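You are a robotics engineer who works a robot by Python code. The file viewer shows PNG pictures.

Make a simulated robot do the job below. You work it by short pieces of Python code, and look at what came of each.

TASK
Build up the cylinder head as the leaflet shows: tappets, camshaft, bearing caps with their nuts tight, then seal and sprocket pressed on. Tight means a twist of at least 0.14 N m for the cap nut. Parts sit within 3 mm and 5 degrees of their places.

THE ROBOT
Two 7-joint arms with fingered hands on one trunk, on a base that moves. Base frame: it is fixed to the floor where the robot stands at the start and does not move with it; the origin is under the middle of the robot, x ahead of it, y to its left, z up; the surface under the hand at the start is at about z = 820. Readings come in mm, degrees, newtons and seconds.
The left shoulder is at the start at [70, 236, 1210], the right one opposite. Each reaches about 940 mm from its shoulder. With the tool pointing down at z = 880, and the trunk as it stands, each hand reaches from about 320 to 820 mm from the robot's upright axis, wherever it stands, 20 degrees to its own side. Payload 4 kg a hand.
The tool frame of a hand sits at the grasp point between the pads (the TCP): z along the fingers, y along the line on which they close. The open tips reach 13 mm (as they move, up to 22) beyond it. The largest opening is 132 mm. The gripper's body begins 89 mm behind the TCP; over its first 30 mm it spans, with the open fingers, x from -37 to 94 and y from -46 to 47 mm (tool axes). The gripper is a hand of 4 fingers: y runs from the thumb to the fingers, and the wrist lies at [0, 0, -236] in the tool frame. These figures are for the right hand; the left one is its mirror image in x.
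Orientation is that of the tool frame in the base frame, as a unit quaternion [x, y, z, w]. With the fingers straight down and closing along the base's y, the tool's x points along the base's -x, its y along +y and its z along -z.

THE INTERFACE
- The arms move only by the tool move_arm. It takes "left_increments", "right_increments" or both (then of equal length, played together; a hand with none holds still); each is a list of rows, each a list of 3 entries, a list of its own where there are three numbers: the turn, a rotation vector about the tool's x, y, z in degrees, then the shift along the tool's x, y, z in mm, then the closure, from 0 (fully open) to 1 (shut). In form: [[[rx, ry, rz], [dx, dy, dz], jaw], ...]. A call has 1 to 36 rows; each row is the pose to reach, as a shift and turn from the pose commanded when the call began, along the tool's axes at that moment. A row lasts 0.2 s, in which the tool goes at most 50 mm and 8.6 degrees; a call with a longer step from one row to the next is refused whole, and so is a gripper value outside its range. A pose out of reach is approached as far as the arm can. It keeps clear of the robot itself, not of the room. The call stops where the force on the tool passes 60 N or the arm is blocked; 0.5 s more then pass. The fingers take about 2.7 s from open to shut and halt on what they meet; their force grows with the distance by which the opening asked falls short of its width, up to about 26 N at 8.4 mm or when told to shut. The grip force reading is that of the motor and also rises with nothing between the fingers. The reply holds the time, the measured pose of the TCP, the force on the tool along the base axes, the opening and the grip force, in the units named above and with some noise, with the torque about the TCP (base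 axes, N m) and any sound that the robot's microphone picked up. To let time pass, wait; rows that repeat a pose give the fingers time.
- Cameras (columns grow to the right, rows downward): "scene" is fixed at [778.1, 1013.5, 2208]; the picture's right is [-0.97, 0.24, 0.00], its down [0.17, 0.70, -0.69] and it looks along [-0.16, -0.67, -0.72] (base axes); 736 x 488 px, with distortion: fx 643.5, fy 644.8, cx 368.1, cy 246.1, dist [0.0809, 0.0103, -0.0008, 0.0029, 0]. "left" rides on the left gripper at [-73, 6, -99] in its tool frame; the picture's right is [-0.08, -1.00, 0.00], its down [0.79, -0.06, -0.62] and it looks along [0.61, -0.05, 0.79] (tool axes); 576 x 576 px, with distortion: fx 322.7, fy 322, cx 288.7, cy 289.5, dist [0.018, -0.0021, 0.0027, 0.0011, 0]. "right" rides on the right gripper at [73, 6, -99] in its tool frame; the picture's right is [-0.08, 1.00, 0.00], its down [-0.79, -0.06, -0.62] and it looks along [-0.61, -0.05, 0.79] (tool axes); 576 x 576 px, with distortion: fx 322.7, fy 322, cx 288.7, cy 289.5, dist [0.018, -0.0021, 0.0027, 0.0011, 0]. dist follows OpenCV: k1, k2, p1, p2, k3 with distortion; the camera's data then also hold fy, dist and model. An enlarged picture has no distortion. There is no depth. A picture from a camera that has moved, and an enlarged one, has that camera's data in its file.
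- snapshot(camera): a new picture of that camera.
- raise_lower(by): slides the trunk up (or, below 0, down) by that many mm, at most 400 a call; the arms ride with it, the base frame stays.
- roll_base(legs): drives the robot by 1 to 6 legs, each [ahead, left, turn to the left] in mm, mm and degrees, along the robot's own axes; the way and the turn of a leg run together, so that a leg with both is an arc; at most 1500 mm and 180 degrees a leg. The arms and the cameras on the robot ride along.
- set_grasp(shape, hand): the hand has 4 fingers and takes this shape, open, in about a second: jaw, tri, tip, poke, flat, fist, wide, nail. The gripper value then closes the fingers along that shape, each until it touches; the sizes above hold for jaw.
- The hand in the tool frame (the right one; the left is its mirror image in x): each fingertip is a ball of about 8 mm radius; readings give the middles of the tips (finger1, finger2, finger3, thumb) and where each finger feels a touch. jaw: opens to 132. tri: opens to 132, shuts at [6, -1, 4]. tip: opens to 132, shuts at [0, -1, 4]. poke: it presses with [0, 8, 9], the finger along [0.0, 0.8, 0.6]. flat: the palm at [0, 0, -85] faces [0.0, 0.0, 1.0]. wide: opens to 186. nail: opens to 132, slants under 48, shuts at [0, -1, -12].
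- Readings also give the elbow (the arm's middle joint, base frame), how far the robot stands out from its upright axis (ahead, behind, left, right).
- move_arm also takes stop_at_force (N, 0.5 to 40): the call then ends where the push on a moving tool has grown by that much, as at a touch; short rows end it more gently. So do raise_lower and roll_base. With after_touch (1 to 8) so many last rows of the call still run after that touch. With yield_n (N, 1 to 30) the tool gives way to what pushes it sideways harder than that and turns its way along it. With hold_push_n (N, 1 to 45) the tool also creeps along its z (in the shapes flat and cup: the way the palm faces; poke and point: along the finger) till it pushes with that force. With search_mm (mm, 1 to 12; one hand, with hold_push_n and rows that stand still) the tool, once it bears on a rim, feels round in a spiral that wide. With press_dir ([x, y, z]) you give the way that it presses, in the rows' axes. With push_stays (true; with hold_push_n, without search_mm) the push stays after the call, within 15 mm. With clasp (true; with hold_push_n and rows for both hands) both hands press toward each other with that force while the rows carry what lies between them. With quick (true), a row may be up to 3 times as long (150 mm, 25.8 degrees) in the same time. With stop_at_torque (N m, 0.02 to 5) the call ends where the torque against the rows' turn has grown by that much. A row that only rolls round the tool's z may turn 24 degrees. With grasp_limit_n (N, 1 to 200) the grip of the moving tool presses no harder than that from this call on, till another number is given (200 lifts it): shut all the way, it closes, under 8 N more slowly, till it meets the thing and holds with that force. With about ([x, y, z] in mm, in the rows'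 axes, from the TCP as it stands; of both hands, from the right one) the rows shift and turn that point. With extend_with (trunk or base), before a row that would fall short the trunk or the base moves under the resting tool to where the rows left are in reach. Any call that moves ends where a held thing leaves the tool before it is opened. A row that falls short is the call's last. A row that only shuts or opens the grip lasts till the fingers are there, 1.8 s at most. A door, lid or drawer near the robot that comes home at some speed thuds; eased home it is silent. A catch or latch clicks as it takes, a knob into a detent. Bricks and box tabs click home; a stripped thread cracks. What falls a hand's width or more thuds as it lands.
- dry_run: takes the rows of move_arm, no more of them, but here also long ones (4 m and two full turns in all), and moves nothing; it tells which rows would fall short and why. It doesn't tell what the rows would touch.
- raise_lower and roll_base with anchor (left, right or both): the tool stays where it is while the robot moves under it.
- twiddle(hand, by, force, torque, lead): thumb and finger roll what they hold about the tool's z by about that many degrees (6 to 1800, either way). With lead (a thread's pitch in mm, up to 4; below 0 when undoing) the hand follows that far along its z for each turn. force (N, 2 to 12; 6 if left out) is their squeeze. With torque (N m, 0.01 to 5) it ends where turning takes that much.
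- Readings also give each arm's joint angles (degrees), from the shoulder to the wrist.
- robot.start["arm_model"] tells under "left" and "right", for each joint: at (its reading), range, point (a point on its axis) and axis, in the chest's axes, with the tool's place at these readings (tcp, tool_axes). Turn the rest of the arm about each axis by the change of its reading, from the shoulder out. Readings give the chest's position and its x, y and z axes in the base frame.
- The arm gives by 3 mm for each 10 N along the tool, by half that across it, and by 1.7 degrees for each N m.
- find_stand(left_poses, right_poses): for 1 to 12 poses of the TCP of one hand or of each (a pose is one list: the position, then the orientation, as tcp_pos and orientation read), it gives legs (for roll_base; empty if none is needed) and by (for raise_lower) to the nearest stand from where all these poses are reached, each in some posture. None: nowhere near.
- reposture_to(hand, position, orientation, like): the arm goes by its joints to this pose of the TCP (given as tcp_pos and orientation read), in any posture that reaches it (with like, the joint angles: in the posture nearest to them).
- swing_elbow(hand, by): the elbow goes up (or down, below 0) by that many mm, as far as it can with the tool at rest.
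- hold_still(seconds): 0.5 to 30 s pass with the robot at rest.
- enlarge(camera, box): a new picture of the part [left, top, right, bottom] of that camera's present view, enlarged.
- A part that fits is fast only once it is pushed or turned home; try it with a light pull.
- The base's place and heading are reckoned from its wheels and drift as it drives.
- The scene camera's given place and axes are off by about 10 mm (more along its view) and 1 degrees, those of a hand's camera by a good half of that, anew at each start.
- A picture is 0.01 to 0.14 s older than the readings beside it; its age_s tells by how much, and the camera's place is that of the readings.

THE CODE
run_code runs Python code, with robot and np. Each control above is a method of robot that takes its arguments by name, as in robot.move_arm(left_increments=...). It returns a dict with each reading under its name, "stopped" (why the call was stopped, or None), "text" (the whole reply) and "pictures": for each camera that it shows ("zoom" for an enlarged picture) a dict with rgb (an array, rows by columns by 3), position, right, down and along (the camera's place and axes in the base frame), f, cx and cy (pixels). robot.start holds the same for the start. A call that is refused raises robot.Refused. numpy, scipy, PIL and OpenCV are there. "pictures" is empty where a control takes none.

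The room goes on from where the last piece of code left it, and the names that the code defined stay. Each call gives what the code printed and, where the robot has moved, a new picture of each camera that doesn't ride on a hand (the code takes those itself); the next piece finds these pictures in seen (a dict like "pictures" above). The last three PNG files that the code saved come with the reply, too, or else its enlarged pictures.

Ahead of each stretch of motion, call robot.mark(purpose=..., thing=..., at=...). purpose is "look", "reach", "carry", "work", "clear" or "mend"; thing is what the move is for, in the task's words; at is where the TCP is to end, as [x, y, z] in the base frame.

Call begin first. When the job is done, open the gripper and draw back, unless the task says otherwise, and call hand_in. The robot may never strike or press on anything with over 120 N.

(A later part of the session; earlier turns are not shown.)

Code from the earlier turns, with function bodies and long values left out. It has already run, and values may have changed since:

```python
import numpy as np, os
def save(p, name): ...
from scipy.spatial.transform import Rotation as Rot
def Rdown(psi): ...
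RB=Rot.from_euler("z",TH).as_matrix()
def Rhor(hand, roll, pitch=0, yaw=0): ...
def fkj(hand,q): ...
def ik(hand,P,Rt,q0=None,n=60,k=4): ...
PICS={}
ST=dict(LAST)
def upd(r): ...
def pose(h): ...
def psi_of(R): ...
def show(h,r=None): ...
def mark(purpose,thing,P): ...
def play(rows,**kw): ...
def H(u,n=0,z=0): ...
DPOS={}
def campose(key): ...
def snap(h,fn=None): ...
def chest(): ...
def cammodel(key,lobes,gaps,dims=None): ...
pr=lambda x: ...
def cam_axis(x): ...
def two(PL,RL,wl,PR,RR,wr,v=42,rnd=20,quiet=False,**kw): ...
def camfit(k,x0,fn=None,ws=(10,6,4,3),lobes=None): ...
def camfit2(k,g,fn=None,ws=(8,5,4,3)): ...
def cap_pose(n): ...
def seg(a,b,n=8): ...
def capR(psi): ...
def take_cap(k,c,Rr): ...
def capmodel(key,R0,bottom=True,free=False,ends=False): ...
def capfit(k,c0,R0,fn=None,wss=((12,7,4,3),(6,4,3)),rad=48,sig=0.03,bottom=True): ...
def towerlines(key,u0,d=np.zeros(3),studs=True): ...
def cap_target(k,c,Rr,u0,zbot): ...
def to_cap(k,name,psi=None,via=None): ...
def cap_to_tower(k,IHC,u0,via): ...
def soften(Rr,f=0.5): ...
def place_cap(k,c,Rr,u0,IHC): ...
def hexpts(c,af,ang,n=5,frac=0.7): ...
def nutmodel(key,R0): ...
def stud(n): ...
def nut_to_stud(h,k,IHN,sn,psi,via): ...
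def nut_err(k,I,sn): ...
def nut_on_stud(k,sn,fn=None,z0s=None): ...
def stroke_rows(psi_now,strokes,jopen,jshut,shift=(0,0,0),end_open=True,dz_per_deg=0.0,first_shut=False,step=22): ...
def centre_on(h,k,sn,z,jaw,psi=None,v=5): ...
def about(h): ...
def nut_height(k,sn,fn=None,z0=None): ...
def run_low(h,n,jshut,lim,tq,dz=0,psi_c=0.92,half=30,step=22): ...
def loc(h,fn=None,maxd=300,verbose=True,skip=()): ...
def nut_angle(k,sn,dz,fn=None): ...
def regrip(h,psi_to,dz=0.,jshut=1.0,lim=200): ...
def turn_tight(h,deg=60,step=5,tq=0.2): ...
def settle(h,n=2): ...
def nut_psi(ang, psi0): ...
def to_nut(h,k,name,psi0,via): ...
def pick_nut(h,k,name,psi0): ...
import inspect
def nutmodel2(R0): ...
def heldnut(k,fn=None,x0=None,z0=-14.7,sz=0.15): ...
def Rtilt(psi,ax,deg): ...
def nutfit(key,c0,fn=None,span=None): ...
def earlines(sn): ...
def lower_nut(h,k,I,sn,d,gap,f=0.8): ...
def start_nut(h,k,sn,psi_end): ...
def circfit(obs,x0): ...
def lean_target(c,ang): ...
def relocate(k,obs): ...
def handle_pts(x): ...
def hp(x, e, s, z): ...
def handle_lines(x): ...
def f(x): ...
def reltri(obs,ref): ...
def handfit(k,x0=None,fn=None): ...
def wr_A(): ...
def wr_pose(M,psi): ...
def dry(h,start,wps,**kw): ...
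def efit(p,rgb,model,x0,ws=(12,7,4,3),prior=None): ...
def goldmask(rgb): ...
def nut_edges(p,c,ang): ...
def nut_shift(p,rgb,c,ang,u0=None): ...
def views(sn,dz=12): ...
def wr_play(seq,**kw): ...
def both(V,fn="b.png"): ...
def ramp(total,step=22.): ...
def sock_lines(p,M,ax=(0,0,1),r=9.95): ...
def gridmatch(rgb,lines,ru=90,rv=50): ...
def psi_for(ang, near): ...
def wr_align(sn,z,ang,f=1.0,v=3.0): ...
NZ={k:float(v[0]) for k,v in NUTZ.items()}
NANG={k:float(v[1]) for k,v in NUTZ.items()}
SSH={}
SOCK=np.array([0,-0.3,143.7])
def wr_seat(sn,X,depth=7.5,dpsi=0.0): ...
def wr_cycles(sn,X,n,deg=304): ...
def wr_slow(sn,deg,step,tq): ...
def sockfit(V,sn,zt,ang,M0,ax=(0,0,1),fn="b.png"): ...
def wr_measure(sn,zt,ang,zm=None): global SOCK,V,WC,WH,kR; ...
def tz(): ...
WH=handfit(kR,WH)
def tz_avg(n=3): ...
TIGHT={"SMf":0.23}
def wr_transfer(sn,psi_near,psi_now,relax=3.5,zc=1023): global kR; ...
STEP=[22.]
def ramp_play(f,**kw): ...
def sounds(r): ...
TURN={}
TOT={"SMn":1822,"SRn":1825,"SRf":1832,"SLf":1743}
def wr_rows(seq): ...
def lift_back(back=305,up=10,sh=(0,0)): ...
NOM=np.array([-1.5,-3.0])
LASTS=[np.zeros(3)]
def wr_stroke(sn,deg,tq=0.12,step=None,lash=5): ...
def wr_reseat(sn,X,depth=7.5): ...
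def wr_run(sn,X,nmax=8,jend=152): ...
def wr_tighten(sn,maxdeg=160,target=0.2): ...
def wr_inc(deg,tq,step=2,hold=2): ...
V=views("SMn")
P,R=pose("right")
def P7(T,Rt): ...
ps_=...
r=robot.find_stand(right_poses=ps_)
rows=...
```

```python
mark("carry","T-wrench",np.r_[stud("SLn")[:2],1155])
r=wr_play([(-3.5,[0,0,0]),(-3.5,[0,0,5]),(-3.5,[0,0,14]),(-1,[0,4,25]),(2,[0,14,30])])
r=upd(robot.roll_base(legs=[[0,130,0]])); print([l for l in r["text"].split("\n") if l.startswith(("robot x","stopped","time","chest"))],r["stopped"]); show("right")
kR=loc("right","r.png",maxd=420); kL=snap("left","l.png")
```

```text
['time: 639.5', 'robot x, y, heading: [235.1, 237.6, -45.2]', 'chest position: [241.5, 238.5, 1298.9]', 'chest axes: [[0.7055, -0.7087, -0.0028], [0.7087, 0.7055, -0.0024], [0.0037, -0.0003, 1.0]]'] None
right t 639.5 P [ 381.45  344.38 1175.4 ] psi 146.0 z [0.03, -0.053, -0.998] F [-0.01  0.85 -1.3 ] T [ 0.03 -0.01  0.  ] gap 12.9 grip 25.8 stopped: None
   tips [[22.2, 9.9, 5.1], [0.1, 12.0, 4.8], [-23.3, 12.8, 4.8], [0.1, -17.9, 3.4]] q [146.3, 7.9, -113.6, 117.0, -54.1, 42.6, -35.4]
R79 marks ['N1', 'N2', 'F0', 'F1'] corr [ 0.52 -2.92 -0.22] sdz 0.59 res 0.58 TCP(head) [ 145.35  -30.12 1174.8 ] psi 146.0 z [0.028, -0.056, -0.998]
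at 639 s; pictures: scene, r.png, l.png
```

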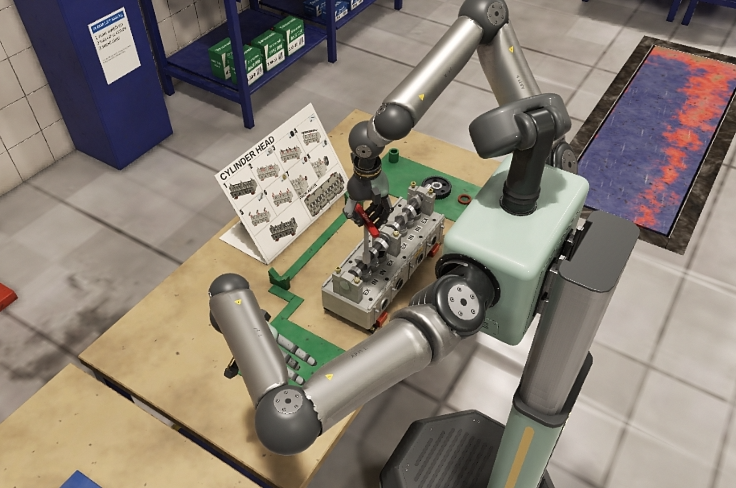

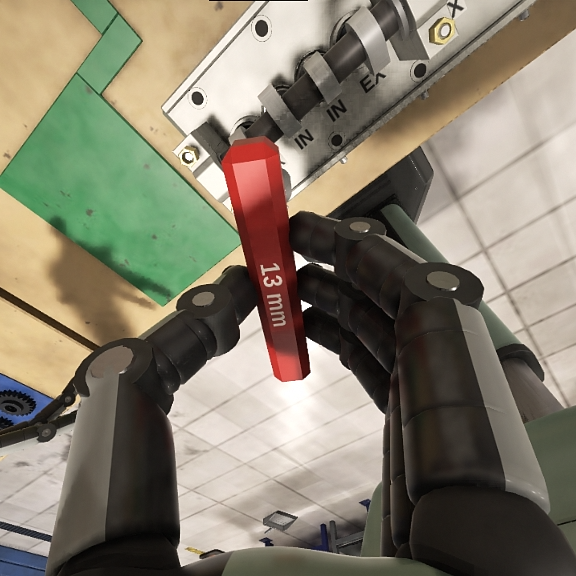

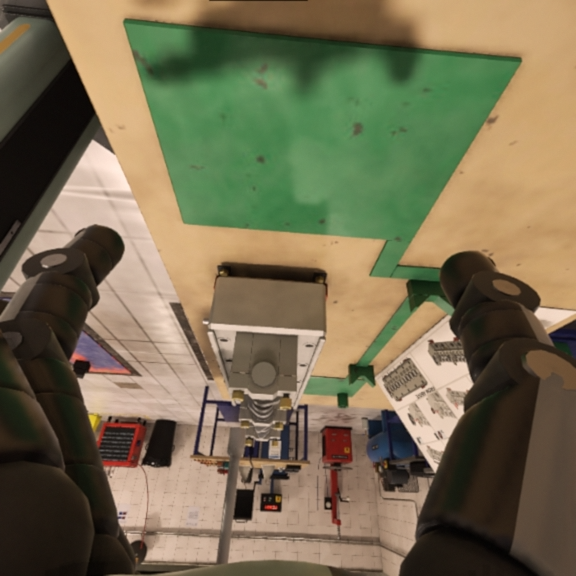

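```python
OFF=np.zeros(3)
def SN(cam,key,fn=None):
    z=dict(robot.snapshot(camera=cam)["pictures"][cam]); z["cam"]=cam; z["position"]=np.array(z["position"],float)+RB@OFF; PICS[key]=z
    if fn: save(z,fn)
    return z
def Z(cam,box,key,fn=None):
    z=robot.enlarge(camera=cam,box=[int(round(b)) for b in box])["pictures"]["zoom"]; z=dict(z); z["cam"]=cam; z["position"]=np.array(z["position"],float)+RB@OFF; PICS[key]=z
    if fn: save(z,fn)
    return z
def pose(h): return RB.T@np.array(ST[h+"_tcp_pos"],float)+OFF, RB.T@Rot.from_quat(ST[h+"_orientation"]).as_matrix()
OFF=np.array([0.5,-3.0,0]); ds=[]
for i in range(3): kR=loc("right",maxd=420); ds.append(DPOS[kR])
OFF=OFF+np.r_[np.mean(ds,0)[:2],0]; print(OFF)
for sn in("SLn","SLf"):
    V=views(sn); print([nut_shift(p,rgb,np.r_[stud(sn)[:2],NZ[sn]],NANG[sn])[:2] for p,rgb in V],SSH[sn])
both(V); WH=handfit(kR,WH)
```

```text
R80 marks ['N1', 'N2', 'F0', 'F1'] corr [ 0.03  0.01 -0.2 ] sdz 0.59 res 0.42 TCP(head) [ 145.29  -30.12 1174.82] psi 146.0 z [0.028, -0.056, -0.998]
R81 marks ['N1', 'N2', 'F0', 'F1'] corr [ 0.03  0.01 -0.2 ] sdz 0.59 res 0.42 TCP(head) [ 145.29  -30.11 1174.82] psi 146.0 z [0.028, -0.056, -0.998]
R82 marks ['N1', 'N2', 'F0', 'F1'] corr [ 0.03  0.01 -0.2 ] sdz 0.59 res 0.43 TCP(head) [ 145.28  -30.12 1174.82] psi 146.0 z [0.028, -0.056, -0.998]
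[ 0.53 -2.99  0.  ]
[(array([16.93, 11.92,  0.27]), np.float64(0.9558823529411765)), (array([ -0.77, -46.37,   0.  ]), np.float64(0.8382352941176471))] [ -0.94 -46.32]
[(array([9.32, 6.49, 0.46]), np.float64(1.0)), (array([  6.04, -44.7 ,  -0.58]), np.float64(0.7647058823529411))] [  5.75 -46.24]
handle in hand [ 0.87 -3.31  3.03] rot [ 0.06 -2.31 -3.54] q 0.99
at 639 s; pictures: b.png
```

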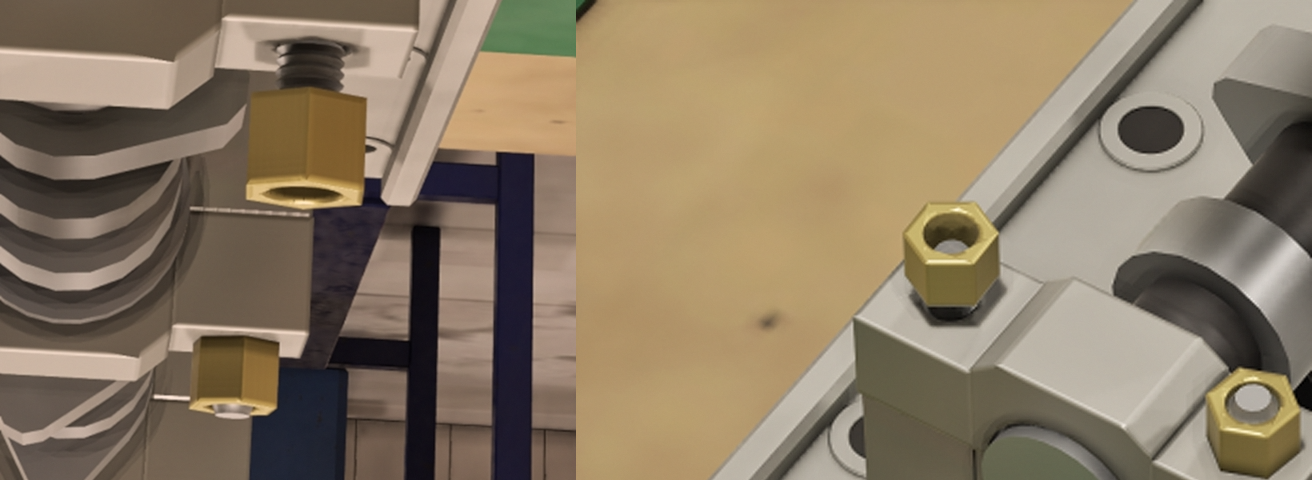

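```python
def wr_goto(sn,psi_near,psi_now):
    P,R=campose(kR); M0=P+R@SOCK; ps=psi_for(NANG[sn],psi_near); M1=np.r_[stud(sn)[:2],NZ[sn]+4.0]; T,Rt=wr_pose(M1,ps); mark("carry","T-wrench",T)
    p0=psi_of(R); p0+=360*np.round((psi_now-p0)/360); D=np.linalg.norm((M1-M0)[:2])
    row=lambda M,R_:[np.degrees(Rot.from_matrix(R.T@R_).as_rotvec()).tolist(),(R.T@(M-M0)).tolist(),1.0]
    n=int(np.ceil(max(D/34,abs(ps-p0)/7.6,3)))+2; w=np.ones(n); w[[0,-1]]=.35; w[[1,-2]]=.8; fs=np.cumsum(w)/w.sum(); rows=[]
    for i,f in enumerate(fs): rows.append(row(np.r_[(M0+(M1-M0)*f)[:2],M0[2]+(M1[2]+5-M0[2])*f**3],wr_pose((0,0,0),p0+(ps-p0)*f)[1]))
    rows.append(row(M1,Rt)); r=play({"right":rows},about=[float(v) for v in SOCK]); sounds(r)
    mark("work","cap nut",T-[0,0,11]); print("goto t %.1f J"%ST["time"],ST["right_joint angles"],r["stopped"]); return r
WC=WH[:3].copy(); SOCK=np.array([-5.8,-5.8,144.1]); NANG["SLn"]=50.5
wr_goto("SLn",197,146); X=wr_measure("SLn",NZ["SLn"],NANG["SLn"])
```

```text
goto t 642.0 J [147.2, 2.1, -116.4, 115.2, -44.1, 39.4, -79.8] None
handle in hand [ 0.88 -3.27  2.76] rot [ 0.12 -2.73 -2.56] q 0.99
SLn mouth - nut top [ 1.2  -1.42  3.76] res 0.32 q 0.92 0.97 nut ang 51.1 q 0.94
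   sock [ -6.65  -5.43 144.68] lean [0.35 0.13] psi -163.0
at 642 s; pictures: scene, b.png
```

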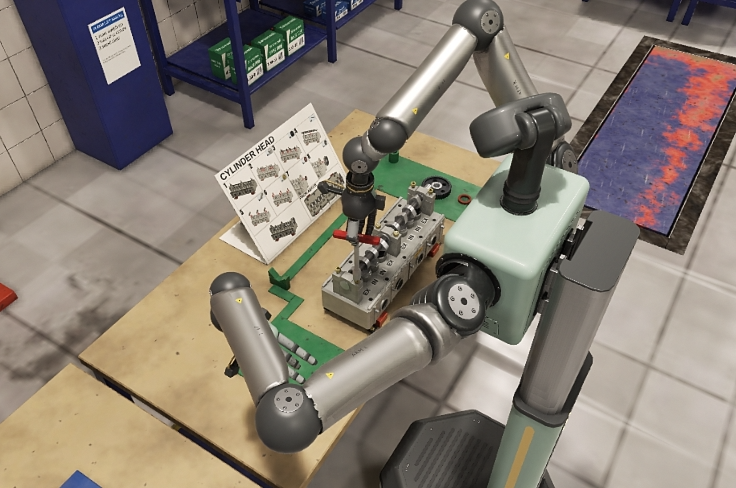

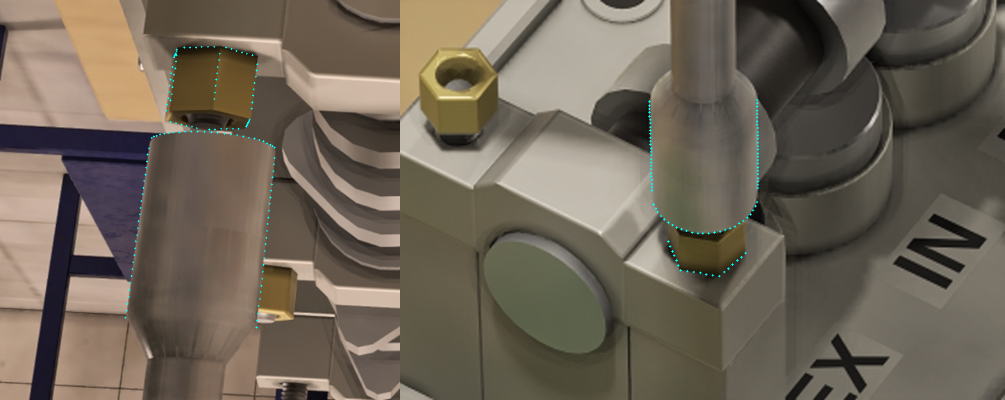

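```python
def wr_tighten(sn,maxdeg=160,target=0.2,step=6):
    room=(158-ST["right_joint angles"][6]); r,done=wr_slow(sn,min(maxdeg,room),step,0.10); TURN[sn]=TURN.get(sn,0)+done
    if not r["stopped"]: return False
    if ST["right_joint angles"][6]>150: return False
    for i in range(7):
        d=9 if i==0 else (6 if tz()<0.16 else 4)
        r,done=wr_inc(d,0.3,step=2.5,hold=1); TURN[sn]+=done; NANG[sn]=(NANG[sn]-done)%60; NZ[sn]-=done*1.25/360
        if r["stopped"]: print("guard stop"); return False
        if tz()>=target:
            t1=tz(); upd(robot.hold_still(seconds=0.5)); m=(t1+tz())/2; print("   held Tz %.2f"%tz())
            if m>=target: TIGHT[sn]=round(float(m),3); return True
    return False
if wr_reseat("SLn",X,7.0): print(wr_tighten("SLn",100,step=3.5),TURN,TIGHT)
V=views("SLn"); both(V)
```

```text
seat t 643.5 z 1144.1 F [ 0.69  1.14 -1.8 ] 
   slow t 644.8 turned 8.7 psi -170.0 F [ 0.16 -1.27 -0.8 ] T [-0.05 -0.06  0.02] tips [10.1, 12.0, 12.3, -17.9] J7 -72.4 stopped in row 5 (right hand): the torque grew by the amount asked; the commanded pose is now the measured one
   inc t 646.6 turned 8.8 Tz 0.21 tips [10.1, 12.0, 14.4, -17.9] 
   held Tz 0.21
True {'SMn': np.float64(1814.5640127812455), 'SLn': np.float64(17.498557329822603)} {'SMf': 0.23, 'SMn': np.float64(0.22), 'SLn': 0.21}
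at 647 s; pictures: scene, b.png
```

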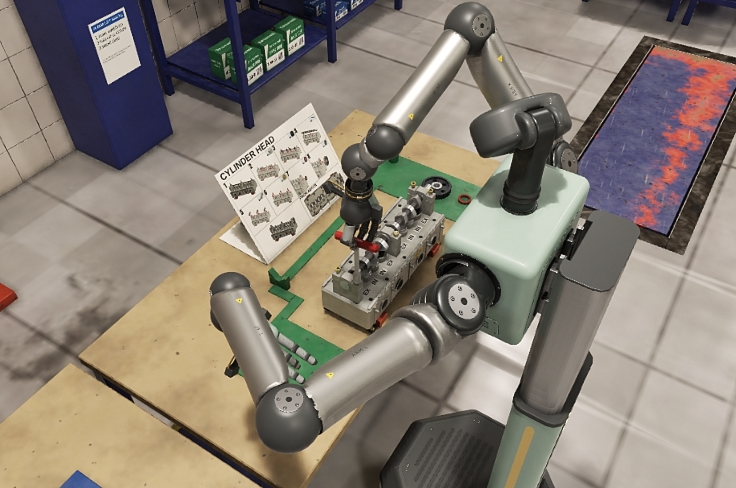

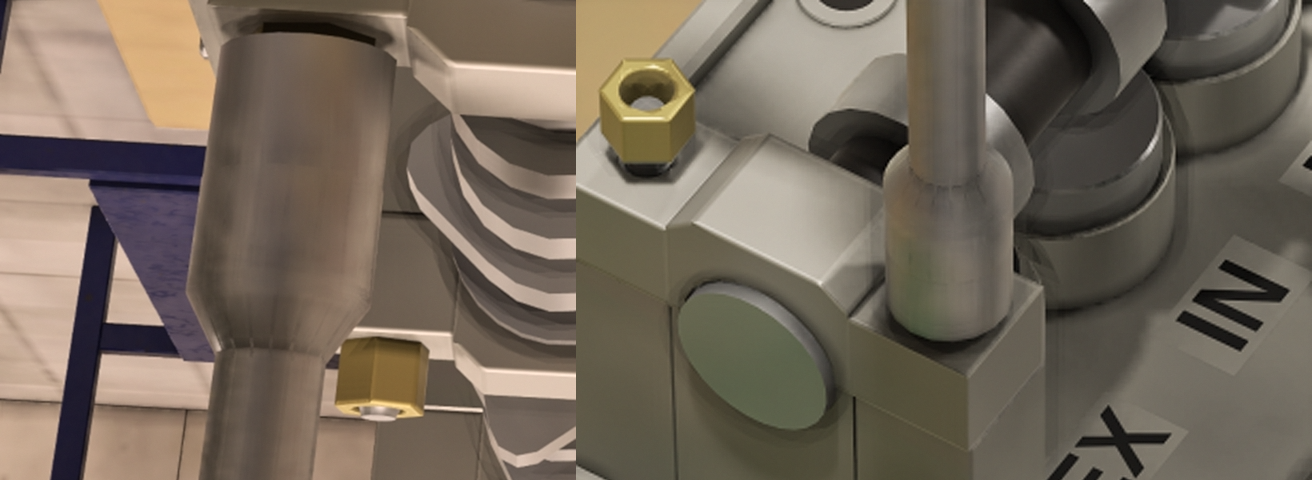

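```python
def wr_run(sn,X,nmax=8,jend=152,step=17):
    for i in range(nmax):
        if not wr_reseat(sn,X,7.2): return "reseat",X
        room=(jend-ST["right_joint angles"][6])*1.045; rem=TOT[sn]-TURN.get(sn,0)
        if rem+12<room:
            if rem>120:
                r,done=wr_stroke(sn,rem-75,step=step)
                if r["stopped"]: return "torque",X
            return "near",X
        r,done=wr_stroke(sn,min(room,318,rem-45),step=step)
        if r["stopped"]: return "torque",X
        rem=TOT[sn]-TURN[sn]; lift_back(305 if rem>150 else 245,9.7,sh=np.array([0.2,0])-0.6*LASTS[0][:2]); X=wr_measure(sn,NZ[sn],NANG[sn])
    return "more",X
r=wr_transfer("SLf",268,181); X=wr_measure("SLf",NZ["SLf"],NANG["SLf"])
st,X=wr_run("SLf",X,3); print(st,TURN)
```

```text
transfer t 651.0 J [149.0, -0.6, -128.3, 106.7, -31.9, 44.4, -156.5]
handle in hand [ 0.63 -3.39  3.49] rot [ 0.75 -3.99 -3.36] q 0.98
SLf mouth - nut top [-1.05 -1.31  3.9 ] res 0.23 q 0.83 0.92 nut ang 3.5 q 0.87
   sock [ -8.91  -6.05 143.8 ] lean [0.12 0.78] psi -90.3
   seat t 652.5 z 1150.6 F [-0.28 -0.29 -2.1 ] 
   stroke t 657.0 turned 318.3 step 17 F [ 0.44 -0.84 -1.6 ] Tz 0.01 J7 143.8 
handle in hand [ 0.69 -3.44  3.49] rot [ 0.58 -3.65 -3.25] q 1.00
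SLf mouth - nut top [ 0.53 -0.4   2.95] res 0.50 q 0.92 0.94 nut ang 51.6 q 0.87
   sock [ -7.68  -6.05 143.18] lean [-0.05 -0.48] psi -102.3
   seat t 662.5 z 1149.3 F [-0.85  0.27 -1.9 ] 
   stroke t 666.9 turned 309.2 step 17 F [-0.3   0.99 -1.  ] Tz -0.01 J7 147.9 
handle in hand [ 0.69 -3.47  3.6 ] rot [ 0.96 -3.76 -3.09] q 0.99
SLf mouth - nut top [ 0.38 -0.56  2.  ] res 0.31 q 0.88 0.96 nut ang 47.3 q 0.78
   sock [ -8.63  -3.07 143.79] lean [-1.12  0.62] psi -106.2
   seat t 672.5 z 1147.9 F [ 0.21  0.36 -1.5 ] 
   stroke t 676.8 turned 305.2 step 17 F [-1.    0.55 -1.8 ] Tz 0.04 J7 147.2 
handle in hand [ 0.74 -3.44  3.61] rot [ 0.25 -3.92 -2.95] q 0.99
SLf mouth - nut top [ 1.64 -0.76  2.22] res 0.14 q 0.72 0.94 nut ang 46.7 q 0.81
   sock [ -9.21  -3.98 144.51] lean [0.21 0.36] psi -105.9
more {'SMn': np.float64(1814.5640127812455), 'SLn': np.float64(17.498557329822603), 'SLf': np.float64(917.6908425336653)}
at 681 s; pictures: scene, b.png
```

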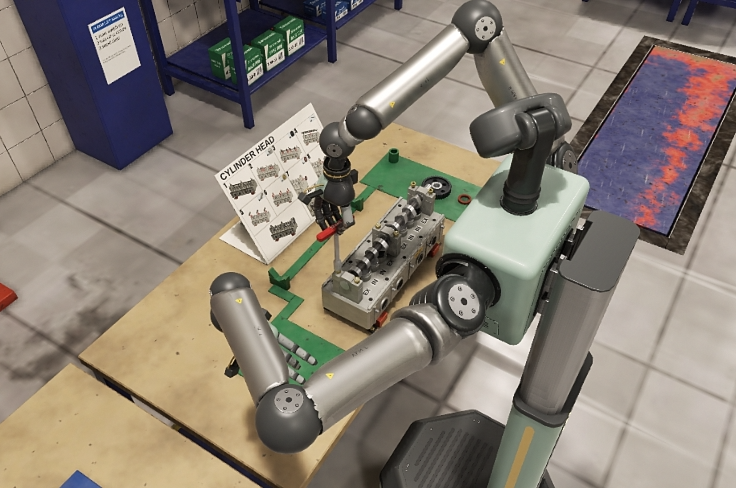

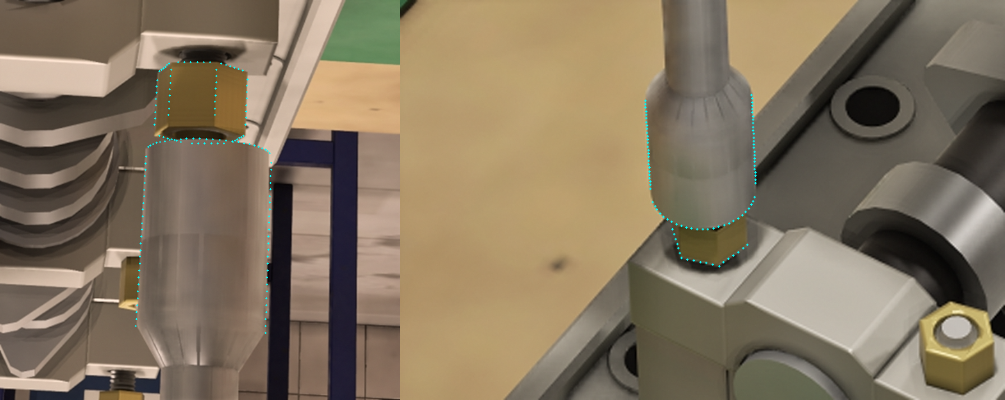

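```python
st,X=wr_run("SLf",X); print(st,TURN["SLf"])
if st in("near","torque"): print(wr_tighten("SLf"),TURN,TIGHT)
V=views("SLf"); both(V,"a.png")
```

```text
seat t 682.5 z 1148.0 F [ 0.56  0.15 -1.2 ] 
   stroke t 686.9 turned 305.4 step 17 F [-0.14  0.14 -1.4 ] Tz 0.01 J7 146.9 
handle in hand [ 0.71 -3.46  3.74] rot [ 0.37 -4.42 -2.71] q 0.98
SLf mouth - nut top [-0.37 -1.41  3.04] res 0.23 q 0.83 0.96 nut ang 46.2 q 0.94
   sock [ -9.79  -4.28 144.14] lean [0.03 0.19] psi -106.8
   seat t 692.5 z 1146.2 F [-0.15  0.42 -1.7 ] 
   stroke t 696.7 turned 305.8 step 17 F [-0.92  0.34 -1.6 ] Tz -0.01 J7 147.0 
handle in hand [ 0.76 -3.33  3.77] rot [ 0.56 -4.43 -2.81] q 1.00
SLf mouth - nut top [-0.3   0.09  2.8 ] res 0.71 q 0.90 0.96 nut ang 45.2 q 0.81
   sock [ -9.78  -5.14 142.84] lean [0.81 0.37] psi -106.8
   seat t 702.0 z 1144.6 F [-0.76 -1.07 -1.9 ] 
   stroke t 705.0 turned 148.8 step 17 F [-1.21  0.19 -1.5 ] Tz 0.00 J7 -6.2 
near 1662.7681344929447
   slow t 707.9 turned 64.8 psi 38.9 F [ 0.13  0.57 -1.3 ] T [ 0.03 -0.03  0.03] tips [9.9, 11.3, 13.1, -16.7] J7 56.0 stopped in row 12 (right hand): the torque grew by the amount asked; the commanded pose is now the measured one
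   inc t 709.8 turned 8.9 Tz 0.25 tips [9.9, 11.3, 14.3, -16.7] 
   held Tz 0.21
True {'SMn': np.float64(1814.5640127812455), 'SLn': np.float64(17.498557329822603), 'SLf': np.float64(1736.4792600097232)} {'SMf': 0.23, 'SMn': np.float64(0.22), 'SLn': 0.21, 'SLf': 0.23}
at 710 s; pictures: scene, b.png, a.png
```

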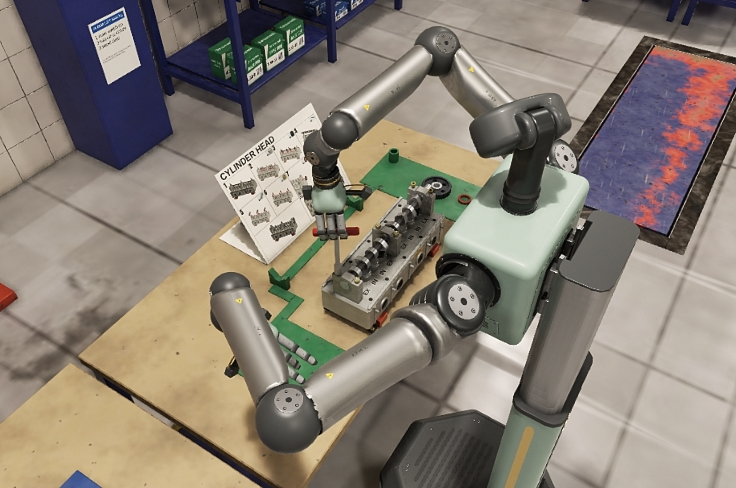

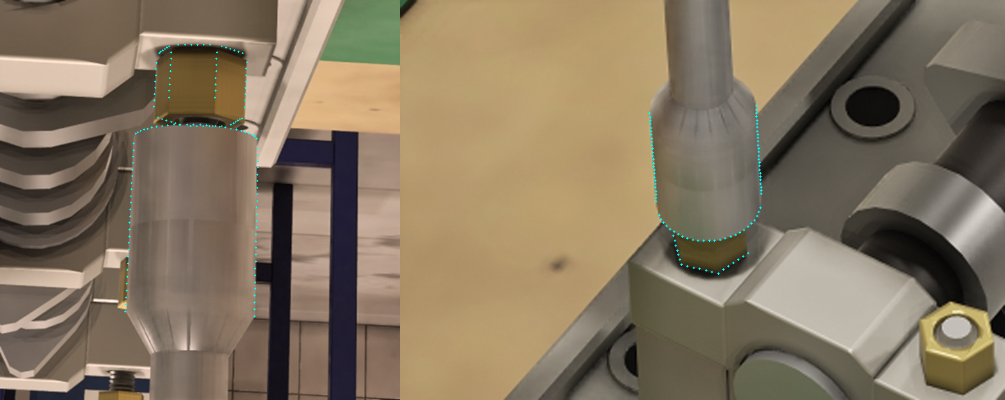

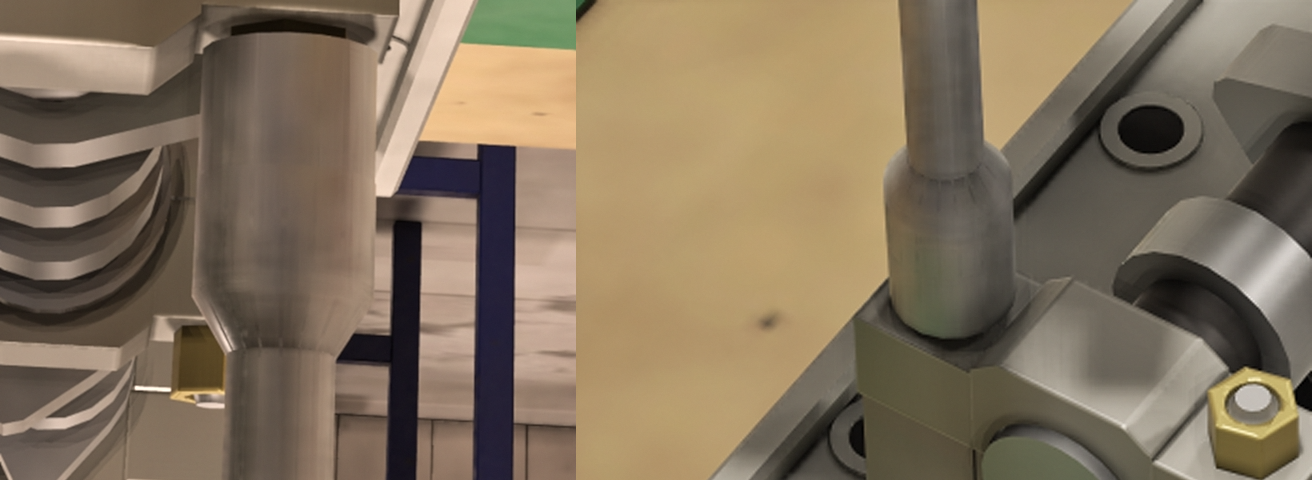

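```python
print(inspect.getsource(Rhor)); c0,M0=chest(); print(c0+OFF)
def ikAt(ymid,P,R,q0,h="right"):
    c=np.array([c0[0],ymid,c0[2]]); q,e,m=ik(h,M0.T@(np.array(P,float)-c),M0.T@R,q0,n=120); Pp,_,_,pts=fkj(h,q); return np.round(q).astype(int),round(float(e),1),round(float(m)),np.round(c+M0@pts[3]).astype(int)
q0=[119,44,-120,125,-69,8,10]
for ym in (203,140,80):
    print("midline",ym)
    for nm,P_,R_ in (("SRn",np.r_[stud("SRn")[:2],1150],Rdown(90)),("holder",(660,-252,1030),Rdown(0)),("seal",(357,-198,835),Rdown(0)),("spr",(466,-199,838),Rdown(0))):
        print("  ",nm,ikAt(ym,P_,R_,q0))
    for roll in (0,90,180,270):
        print("   hor",roll,ikAt(ym,H(-235,0,978),Rhor(roll),[100,50,-110,90,-60,0,0]),np.round(Rhor(roll)[:,0],1))
```

```text
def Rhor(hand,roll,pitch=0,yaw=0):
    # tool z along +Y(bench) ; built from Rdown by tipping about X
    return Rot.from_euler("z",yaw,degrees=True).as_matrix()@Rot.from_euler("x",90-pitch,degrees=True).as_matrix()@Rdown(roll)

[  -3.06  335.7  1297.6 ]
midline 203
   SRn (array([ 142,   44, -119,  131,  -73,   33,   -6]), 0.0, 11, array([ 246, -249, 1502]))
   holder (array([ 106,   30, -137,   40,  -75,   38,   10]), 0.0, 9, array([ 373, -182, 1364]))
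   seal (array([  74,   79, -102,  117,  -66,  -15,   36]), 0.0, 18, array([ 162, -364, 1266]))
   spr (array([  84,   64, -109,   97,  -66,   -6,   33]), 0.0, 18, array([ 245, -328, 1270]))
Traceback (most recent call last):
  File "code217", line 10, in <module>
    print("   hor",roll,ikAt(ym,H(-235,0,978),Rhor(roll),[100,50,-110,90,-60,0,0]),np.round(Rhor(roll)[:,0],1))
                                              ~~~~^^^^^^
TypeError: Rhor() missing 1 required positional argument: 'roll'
at 710 s; pictures: none, as the robot has not moved
```

```python
for ym in (203,130,60):
    print("midline",ym)
    for nm,P_,R_ in (("SRn",np.r_[stud("SRn")[:2],1150],Rdown(90)),("holder",(660,-252,1030),Rdown(0)),("seal",(357,-198,835),Rdown(90))):
        print("  ",nm,ikAt(ym,P_,R_,q0))
    for roll in (0,90,180,270):
        R_=Rhor("right",roll)
        print("   hor",roll,ikAt(ym,H(-235,0,978),R_,[100,50,-110,90,-60,0,0]),"x",np.round(R_[:,0],1),"y",np.round(R_[:,1],1))
```

```text
midline 203
   SRn (array([ 142,   44, -119,  131,  -73,   33,   -6]), 0.0, 11, array([ 246, -249, 1502]))
   holder (array([ 106,   30, -137,   40,  -75,   38,   10]), 0.0, 9, array([ 373, -182, 1364]))
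   seal (array([  74,   79, -103,  117,  -66,  -15,  -54]), 0.0, 18, array([ 162, -364, 1267]))
   hor 0 (array([ 39,  74, -79,  92,  -8,  72,  43]), 0.0, 43, array([ 153, -356, 1208])) x [-1.  0.  0.] y [0. 0. 1.]
   hor 90 (array([ 50,  74, -94,  92,   5,  72, -39]), 0.0, 43, array([ 162, -356, 1218])) x [-0. -0. -1.] y [-1.  0.  0.]
   hor 180 (array([  56,   74, -103,   92,   13,   72, -124]), 0.0, 43, array([ 169, -355, 1223])) x [ 1. -0. -0.] y [-0. -0. -1.]
   hor 270 (array([ 22,  70, -49,  90, -39,  70, 113]), 0.0, 45, array([ 142, -347, 1173])) x [0. 0. 1.] y [ 1. -0. -0.]
midline 130
   SRn (array([ 139,   32, -115,  128,  -67,   34,    5]), 0.0, 16, array([ 279, -263, 1524]))
   holder (array([ 109,   30, -131,   53,  -75,   31,   22]), 0.0, 9, array([ 370, -254, 1381]))
   seal (array([  79,   69, -109,  122,  -67,  -18,  -39]), 0.0, 17, array([ 217, -416, 1261]))
   hor 0 (array([ 40,  70, -80,  99,  -6,  61,  45]), 0.0, 45, array([ 168, -420, 1192])) x [-1.  0.  0.] y [0. 0. 1.]
   hor 90 (array([ 49,  71, -92,  99,   3,  61, -41]), 0.0, 45, array([ 178, -420, 1203])) x [-0. -0. -1.] y [-1.  0.  0.]
   hor 180 (array([  54,   70, -100,   99,    8,   61, -128]), 0.0, 44, array([ 185, -419, 1210])) x [ 1. -0. -0.] y [-0. -0. -1.]
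   hor 270 (array([ 17,  64, -44,  97, -36,  58, 118]), 0.0, 47, array([ 141, -407, 1143])) x [0. 0. 1.] y [ 1. -0. -0.]
midline 60
   SRn (array([ 137,   21, -111,  123,  -63,   35,   13]), 0.0, 21, array([ 301, -269, 1537]))
   holder (array([ 110,   27, -129,   60,  -73,   30,   32]), 0.0, 11, array([ 376, -304, 1391]))
   seal (array([  83,   57, -115,  125,  -66,  -20,  -25]), 0.0, 18, array([ 281, -446, 1262]))
   hor 0 (array([ 41,  65, -80, 104,  -6,  51,  45]), 0.0, 40, array([ 188, -474, 1169])) x [-1.  0.  0.] y [0. 0. 1.]
   hor 90 (array([ 48,  65, -91, 104,   2,  51, -41]), 0.0, 40, array([ 200, -474, 1183])) x [-0. -0. -1.] y [-1.  0.  0.]
   hor 180 (array([  54,   65,  -99,  103,    7,   51, -129]), 0.0, 41, array([ 208, -473, 1192])) x [ 1. -0. -0.] y [-0. -0. -1.]
   hor 270 (array([ 18,  58, -45, 102, -33,  49, 122]), 0.0, 42, array([ 152, -457, 1114])) x [0. 0. 1.] y [ 1. -0. -0.]
at 710 s; pictures: none, as the robot has not moved
```

```python
mark("carry","T-wrench",np.r_[stud("SRn")[:2],1160])
fs=np.cumsum(np.r_[.4,np.ones(12),.5]); fs/=fs[-1]
r=wr_play([(-3.5,[0,0,0]),(-3.5,[0,0,5]),(-3.5,[0,0,14]),(-5,[0,-3,26])]+[(-5-100*f,[-20*f,-3-115*f,26+8*min(1,3*f)]) for f in fs]); sounds(r)
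r=upd(robot.roll_base(legs=[[0,-140,0]])); print([l for l in r["text"].split("\n") if l.startswith(("robot x","stopped","time"))],r["stopped"]); show("right")
OFF=np.zeros(3)
for i in range(2):
    kR=loc("right","r.png",maxd=420); OFF=OFF+np.r_[DPOS[kR][:2],0]
kR=loc("right",maxd=420); print(OFF); WH=handfit(kR,WH)
for sn in("SRf","SRn"):
    V=views(sn); print([nut_shift(p,rgb,np.r_[stud(sn)[:2],NZ[sn]],NANG[sn])[:2] for p,rgb in V],SSH[sn])
both(V)
```

```text
['time: 716.2', 'robot x, y, heading: [137.7, 137.8, -44.8]'] None
right t 716.2 P [ 417.85  125.53 1177.7 ] psi 134.7 z [0.026, -0.068, -0.997] F [-0.56 -0.72 -1.9 ] T [-0.02  0.02 -0.01] gap 13.0 grip 26.2 stopped: None
   tips [[23.7, 9.9, 4.4], [-0.2, 11.3, 4.7], [-22.9, 13.3, 5.3], [0.0, -16.7, 4.9]] q [149.2, 15.1, -122.7, 118.7, -54.8, 42.2, -34.7]
R91 marks ['N3', 'N4', 'F1', 'F2', 'F3', 'F4'] corr [-1.02 -1.24  1.19] sdz 0.55 res 1.02 TCP(head) [ -69.98    2.66 1176.9 ] psi 134.6 z [0.029, -0.068, -0.997]
R92 marks ['N3', 'N4', 'F1', 'F2', 'F3', 'F4'] corr [-0.04 -0.04  1.21] sdz 0.55 res 0.97 TCP(head) [ -70.01    2.62 1176.91] psi 134.6 z [0.029, -0.068, -0.997]
R93 marks ['N3', 'N4', 'F1', 'F2', 'F3', 'F4'] corr [-0.   -0.    1.22] sdz 0.55 res 0.97 TCP(head) [ -70.02    2.62 1176.92] psi 134.6 z [0.029, -0.068, -0.997]
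[-1.06 -1.28  0.  ]
handle in hand [ 0.83 -3.29  3.73] rot [ 0.58 -4.65 -3.15] q 0.99
[(array([-6.36,  2.26, -0.28]), np.float64(0.9264705882352942)), (array([ 29.48, -16.21,  -1.69]), np.float64(0.9558823529411765))] [ 29.39 -16.25]
[(array([-2.1 ,  0.4 ,  0.14]), np.float64(0.8529411764705882)), (array([ 24.64, -12.35,  -1.06]), np.float64(0.9411764705882353))] [ 24.57 -12.35]
at 716 s; pictures: scene, r.png, b.png
```

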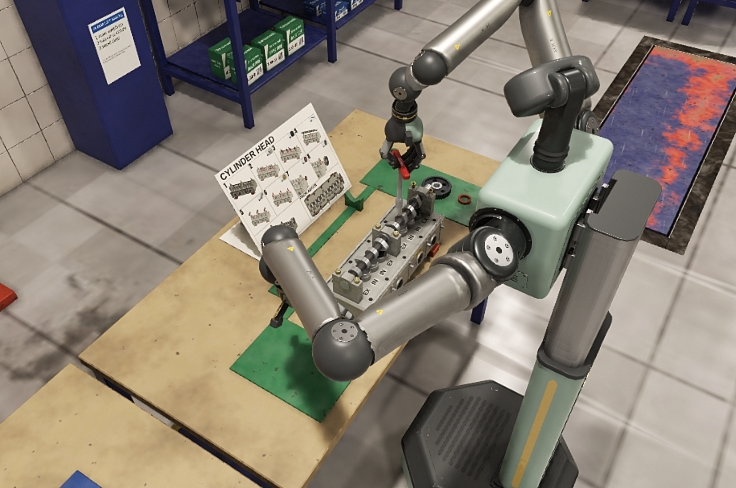

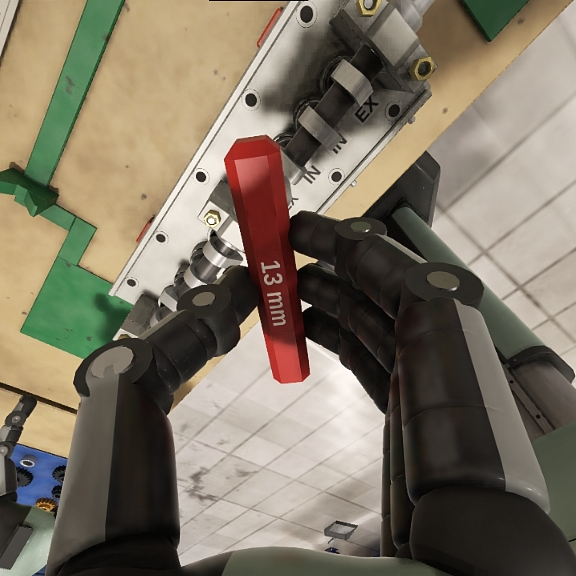

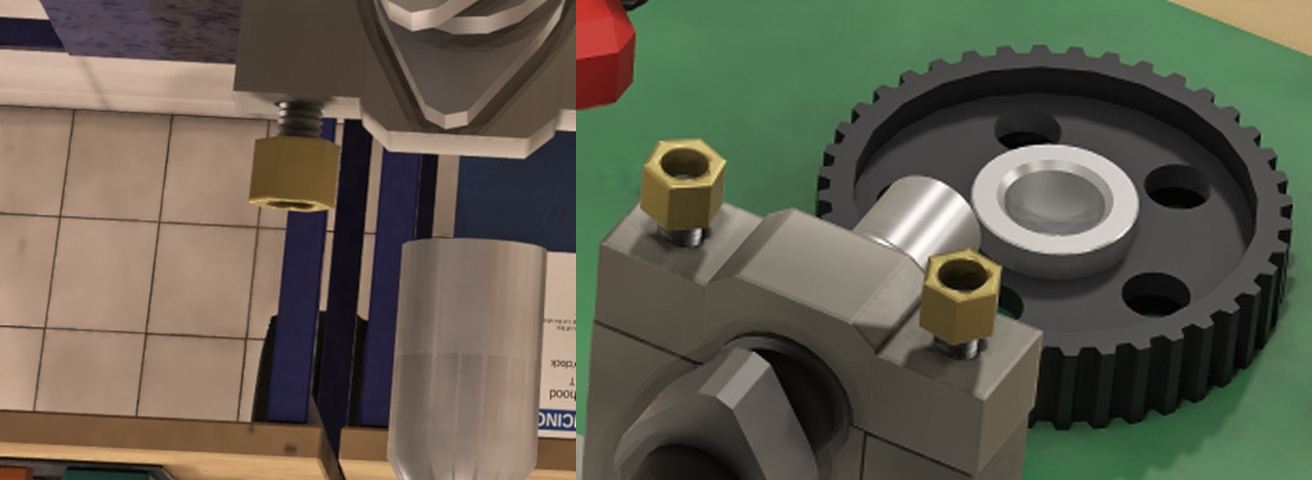

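```python
WC=WH[:3].copy(); SOCK=np.array([-10.3,-5.0,144.3]); NANG.update(SRn=21.8,SRf=9.2); TOT.update(SRn=1818,SRf=1826)
wr_goto("SRn",229,135); X=wr_measure("SRn",NZ["SRn"],NANG["SRn"])
st,X=wr_run("SRn",X,3); print(st,TURN["SRn"])
```

```text
goto t 720.3 J [147.7, 45.3, -120.9, 134.7, -68.6, 32.8, -141.5] None
handle in hand [ 0.93 -3.33  3.51] rot [ 0.3  -4.96 -2.65] q 1.00
SRn mouth - nut top [-1.03  2.29  4.88] res 0.25 q 0.97 0.99 nut ang 22.1 q 0.88
   sock [-11.78  -6.25 143.76] lean [0.75 0.55] psi -131.5
   seat t 721.8 z 1150.2 F [-0.27 -0.57 -1.4 ] 
   stroke t 726.3 turned 308.9 step 17 F [-0.21 -0.36 -1.6 ] Tz -0.02 J7 161.6 
handle in hand [ 0.93 -3.38  3.61] rot [ 0.41 -5.02 -2.55] q 1.00
SRn mouth - nut top [-1.1   0.27  1.66] res 0.24 q 0.92 0.97 nut ang 18.8 q 0.96
   sock [-12.01  -7.05 144.31] lean [ 0.22 -0.59] psi -133.6
   seat t 732.1 z 1150.8 F [ 1.15 -1.11 -1.3 ] 
   stroke t 736.3 turned 304.7 step 17 F [-0.64  0.49 -1.6 ] Tz 0.01 J7 160.9 
handle in hand [ 0.94 -3.42  3.64] rot [ 0.72 -5.18 -2.55] q 1.00
SRn mouth - nut top [-0.6  -0.43  2.35] res 0.27 q 0.94 0.99 nut ang 19.6 q 0.90
   sock [-12.53  -7.67 143.9 ] lean [ 0.37 -0.07] psi -133.1
   seat t 741.6 z 1149.3 F [-0.34 -0.64 -1.6 ] 
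   stroke t 745.9 turned 305.0 step 17 F [ 0.3  -0.99 -1.5 ] Tz -0.01 J7 160.7 
handle in hand [ 0.92 -3.44  3.82] rot [ 0.75 -5.41 -2.66] q 1.00
SRn mouth - nut top [ 0.1  -0.89  2.75] res 0.23 q 0.99 0.99 nut ang 20.2 q 0.91
   sock [-13.16  -7.87 144.22] lean [0.84 0.26] psi -132.6
more 903.5397703272663
at 750 s; pictures: scene, b.png
```

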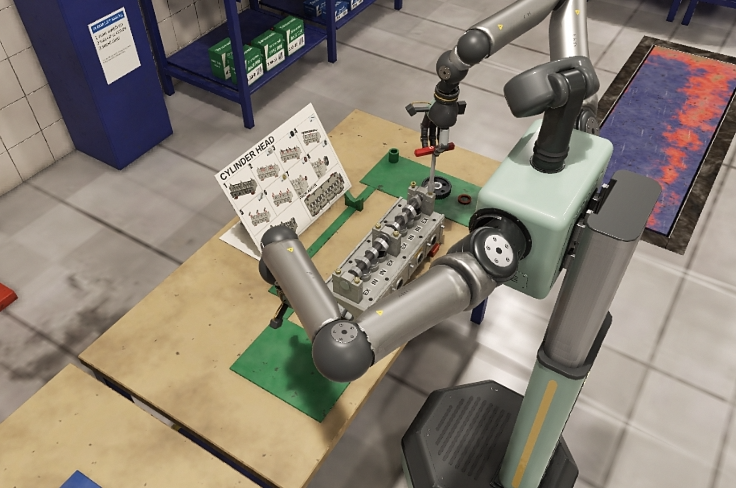

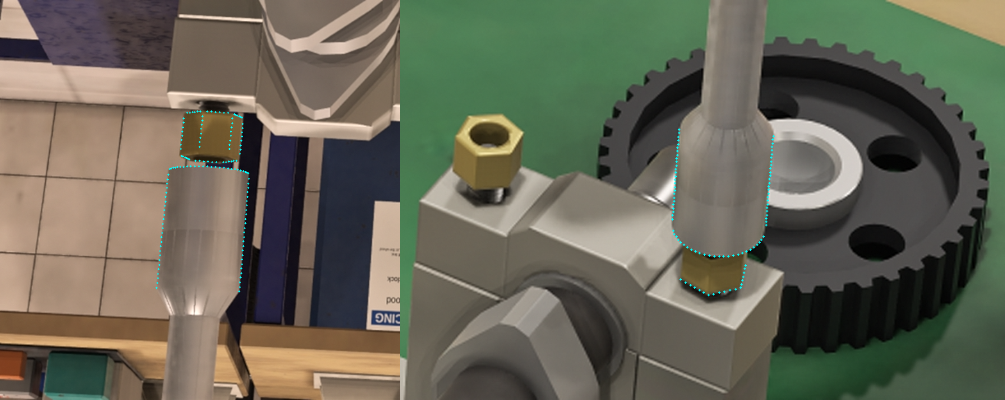

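```python
def wr_stroke(sn,deg,tq=0.12,step=None,lash=5):
    global SOCK
    P,R=pose("right"); p0=psi_of(R); ds=0.3*(NOM-SOCK[:2]); ds*=min(1,2.0/max(1e-6,np.linalg.norm(ds)))*(deg>200); LASTS[0]=np.zeros(3)
    a,_=wr_A(); S2=SOCK+np.r_[ds,0]; a2=(S2-WC)/np.linalg.norm(S2-WC); c=np.cross(a2,a)
    for st in (22.,17.,13.,8.2):
        rows=[[np.degrees((Rot.from_rotvec(np.radians(a*d))*Rot.from_rotvec(c*min(1,d/90))).as_rotvec()).tolist(),(R.T@np.array([0,0,-1.25*d/360])).tolist(),1.0] for d in ramp(deg,min(st,step or 99))]
        try: r=play({"right":rows},about=[float(v) for v in WC],stop_at_torque=tq); STEP[0]=st; break
        except robot.Refused as e: pass
    done=(p0-psi_of(pose("right")[1])+15)%360-15; SOCK=S2
    print("   stroke t %.1f turned %.1f step %d F"%(ST["time"],done,min(STEP[0],step or 99)),RB.T@np.array(ST["right_contact_force"]),"Tz %.2f J7"%tz(),ST["right_joint angles"][6],(r["stopped"] or "")[:60]); sounds(r)
    eff=max(0,done-lash); NZ[sn]-=1.25*eff/360; NANG[sn]=(NANG[sn]-eff)%60; TURN[sn]=TURN.get(sn,0)+eff; return r,done
st,X=wr_run("SRn",X,2); print(st,TURN["SRn"])
```

```text
seat t 751.5 z 1147.2 F [-0.15  0.42 -2.4 ] 
   stroke t 755.7 turned 305.5 step 17 F [-0.49 -0.5  -2.3 ] Tz 0.03 J7 160.8 
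handle in hand [ 1.   -3.4   3.74] rot [ 0.68 -5.06 -3.27] q 1.00
SRn mouth - nut top [-1.26  0.02  2.13] res 0.29 q 0.94 0.96 nut ang 19.9 q 0.96
   sock [-12.25  -7.78 143.91] lean [ 0.49 -0.03] psi -132.7
   seat t 761.3 z 1145.9 F [-0.36  0.63 -2.6 ] 
   stroke t 765.5 turned 304.6 step 17 F [ 0.36 -0.21 -2.  ] Tz 0.04 J7 161.1 
handle in hand [ 0.99 -3.4   3.89] rot [ 0.76 -4.97 -3.36] q 0.99
SRn mouth - nut top [-1.45 -0.49  2.68] res 0.35 q 0.96 0.97 nut ang 21.6 q 0.91
   sock [-11.64  -8.31 143.87] lean [ 1.28 -0.02] psi -132.7
more 1503.6165099132822
at 769 s; pictures: scene, b.png
```

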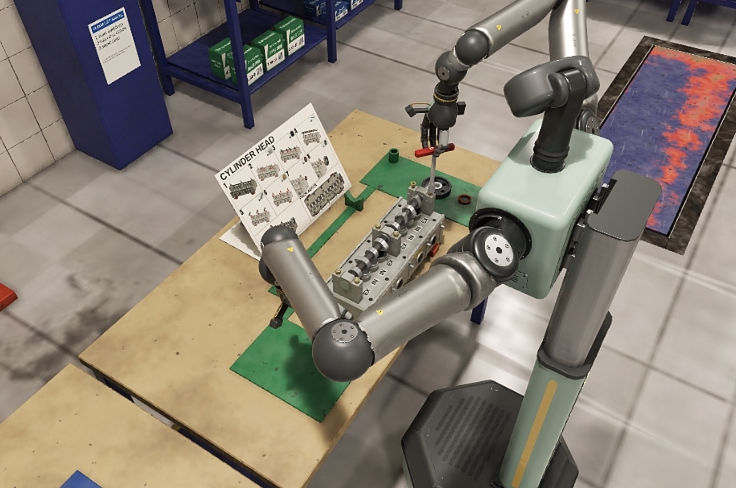

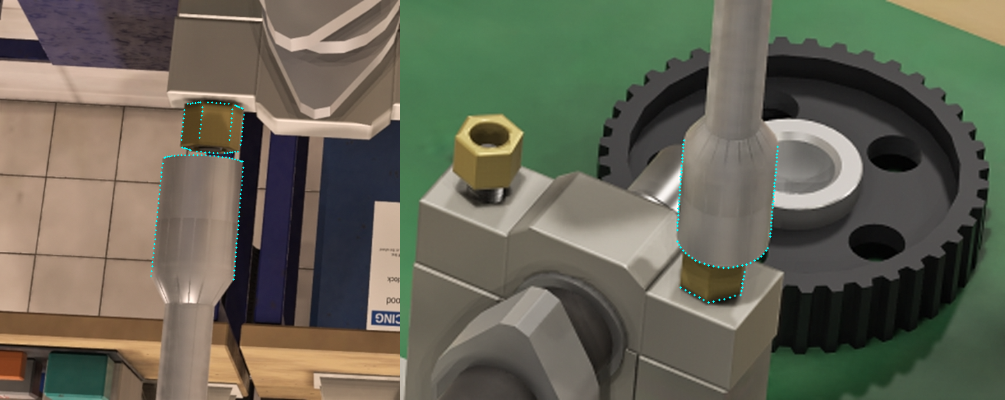

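```python
st,X=wr_run("SRn",X); print(st,TURN["SRn"])
if st in("near","torque"): print(wr_tighten("SRn"),TURN,TIGHT)
V=views("SRn"); both(V,"a.png"); print(psi_of(pose("right")[1]))
```

```text
seat t 771.2 z 1144.7 F [-0.2 -0.5 -2. ] 
   stroke t 775.1 turned 269.7 step 17 F [ 1.21 -0.19 -1.2 ] Tz 0.02 J7 123.0 
handle in hand [ 1.03 -3.4   3.88] rot [ 0.72 -4.89 -3.1 ] q 0.98
SRn mouth - nut top [-2.15 -0.46  2.43] res 0.07 q 0.92 0.96 nut ang 57.4 q 0.96
   sock [-11.86  -7.75 144.59] lean [0.87 0.34] psi -155.9
   seat t 780.3 z 1145.1 F [-0.42 -0.57 -2.5 ] 
near 1768.2924399351466
   slow t 782.5 turned 42.5 psi 162.3 F [ 1.28 -0.55 -0.3 ] T [-0.04  0.03  0.01] tips [9.5, 10.4, 12.6, -16.9] J7 -72.2 stopped in row 8 (right hand): the torque grew by the amount asked; the commanded pose is now the measured one
   inc t 783.8 turned 8.9 Tz 0.18 tips [9.5, 10.4, 13.7, -16.9] 
   inc t 784.6 turned 4.2 Tz 0.21 tips [9.5, 10.4, 13.7, -16.9] 
   held Tz 0.22
True {'SMn': np.float64(1814.5640127812455), 'SLn': np.float64(17.498557329822603), 'SLf': np.float64(1736.4792600097232), 'SRn': np.float64(1823.9145305500317)} {'SMf': 0.23, 'SMn': np.float64(0.22), 'SLn': 0.21, 'SLf': 0.23, 'SRn': 0.215}
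149.321331689906
at 785 s; pictures: scene, b.png, a.png
```

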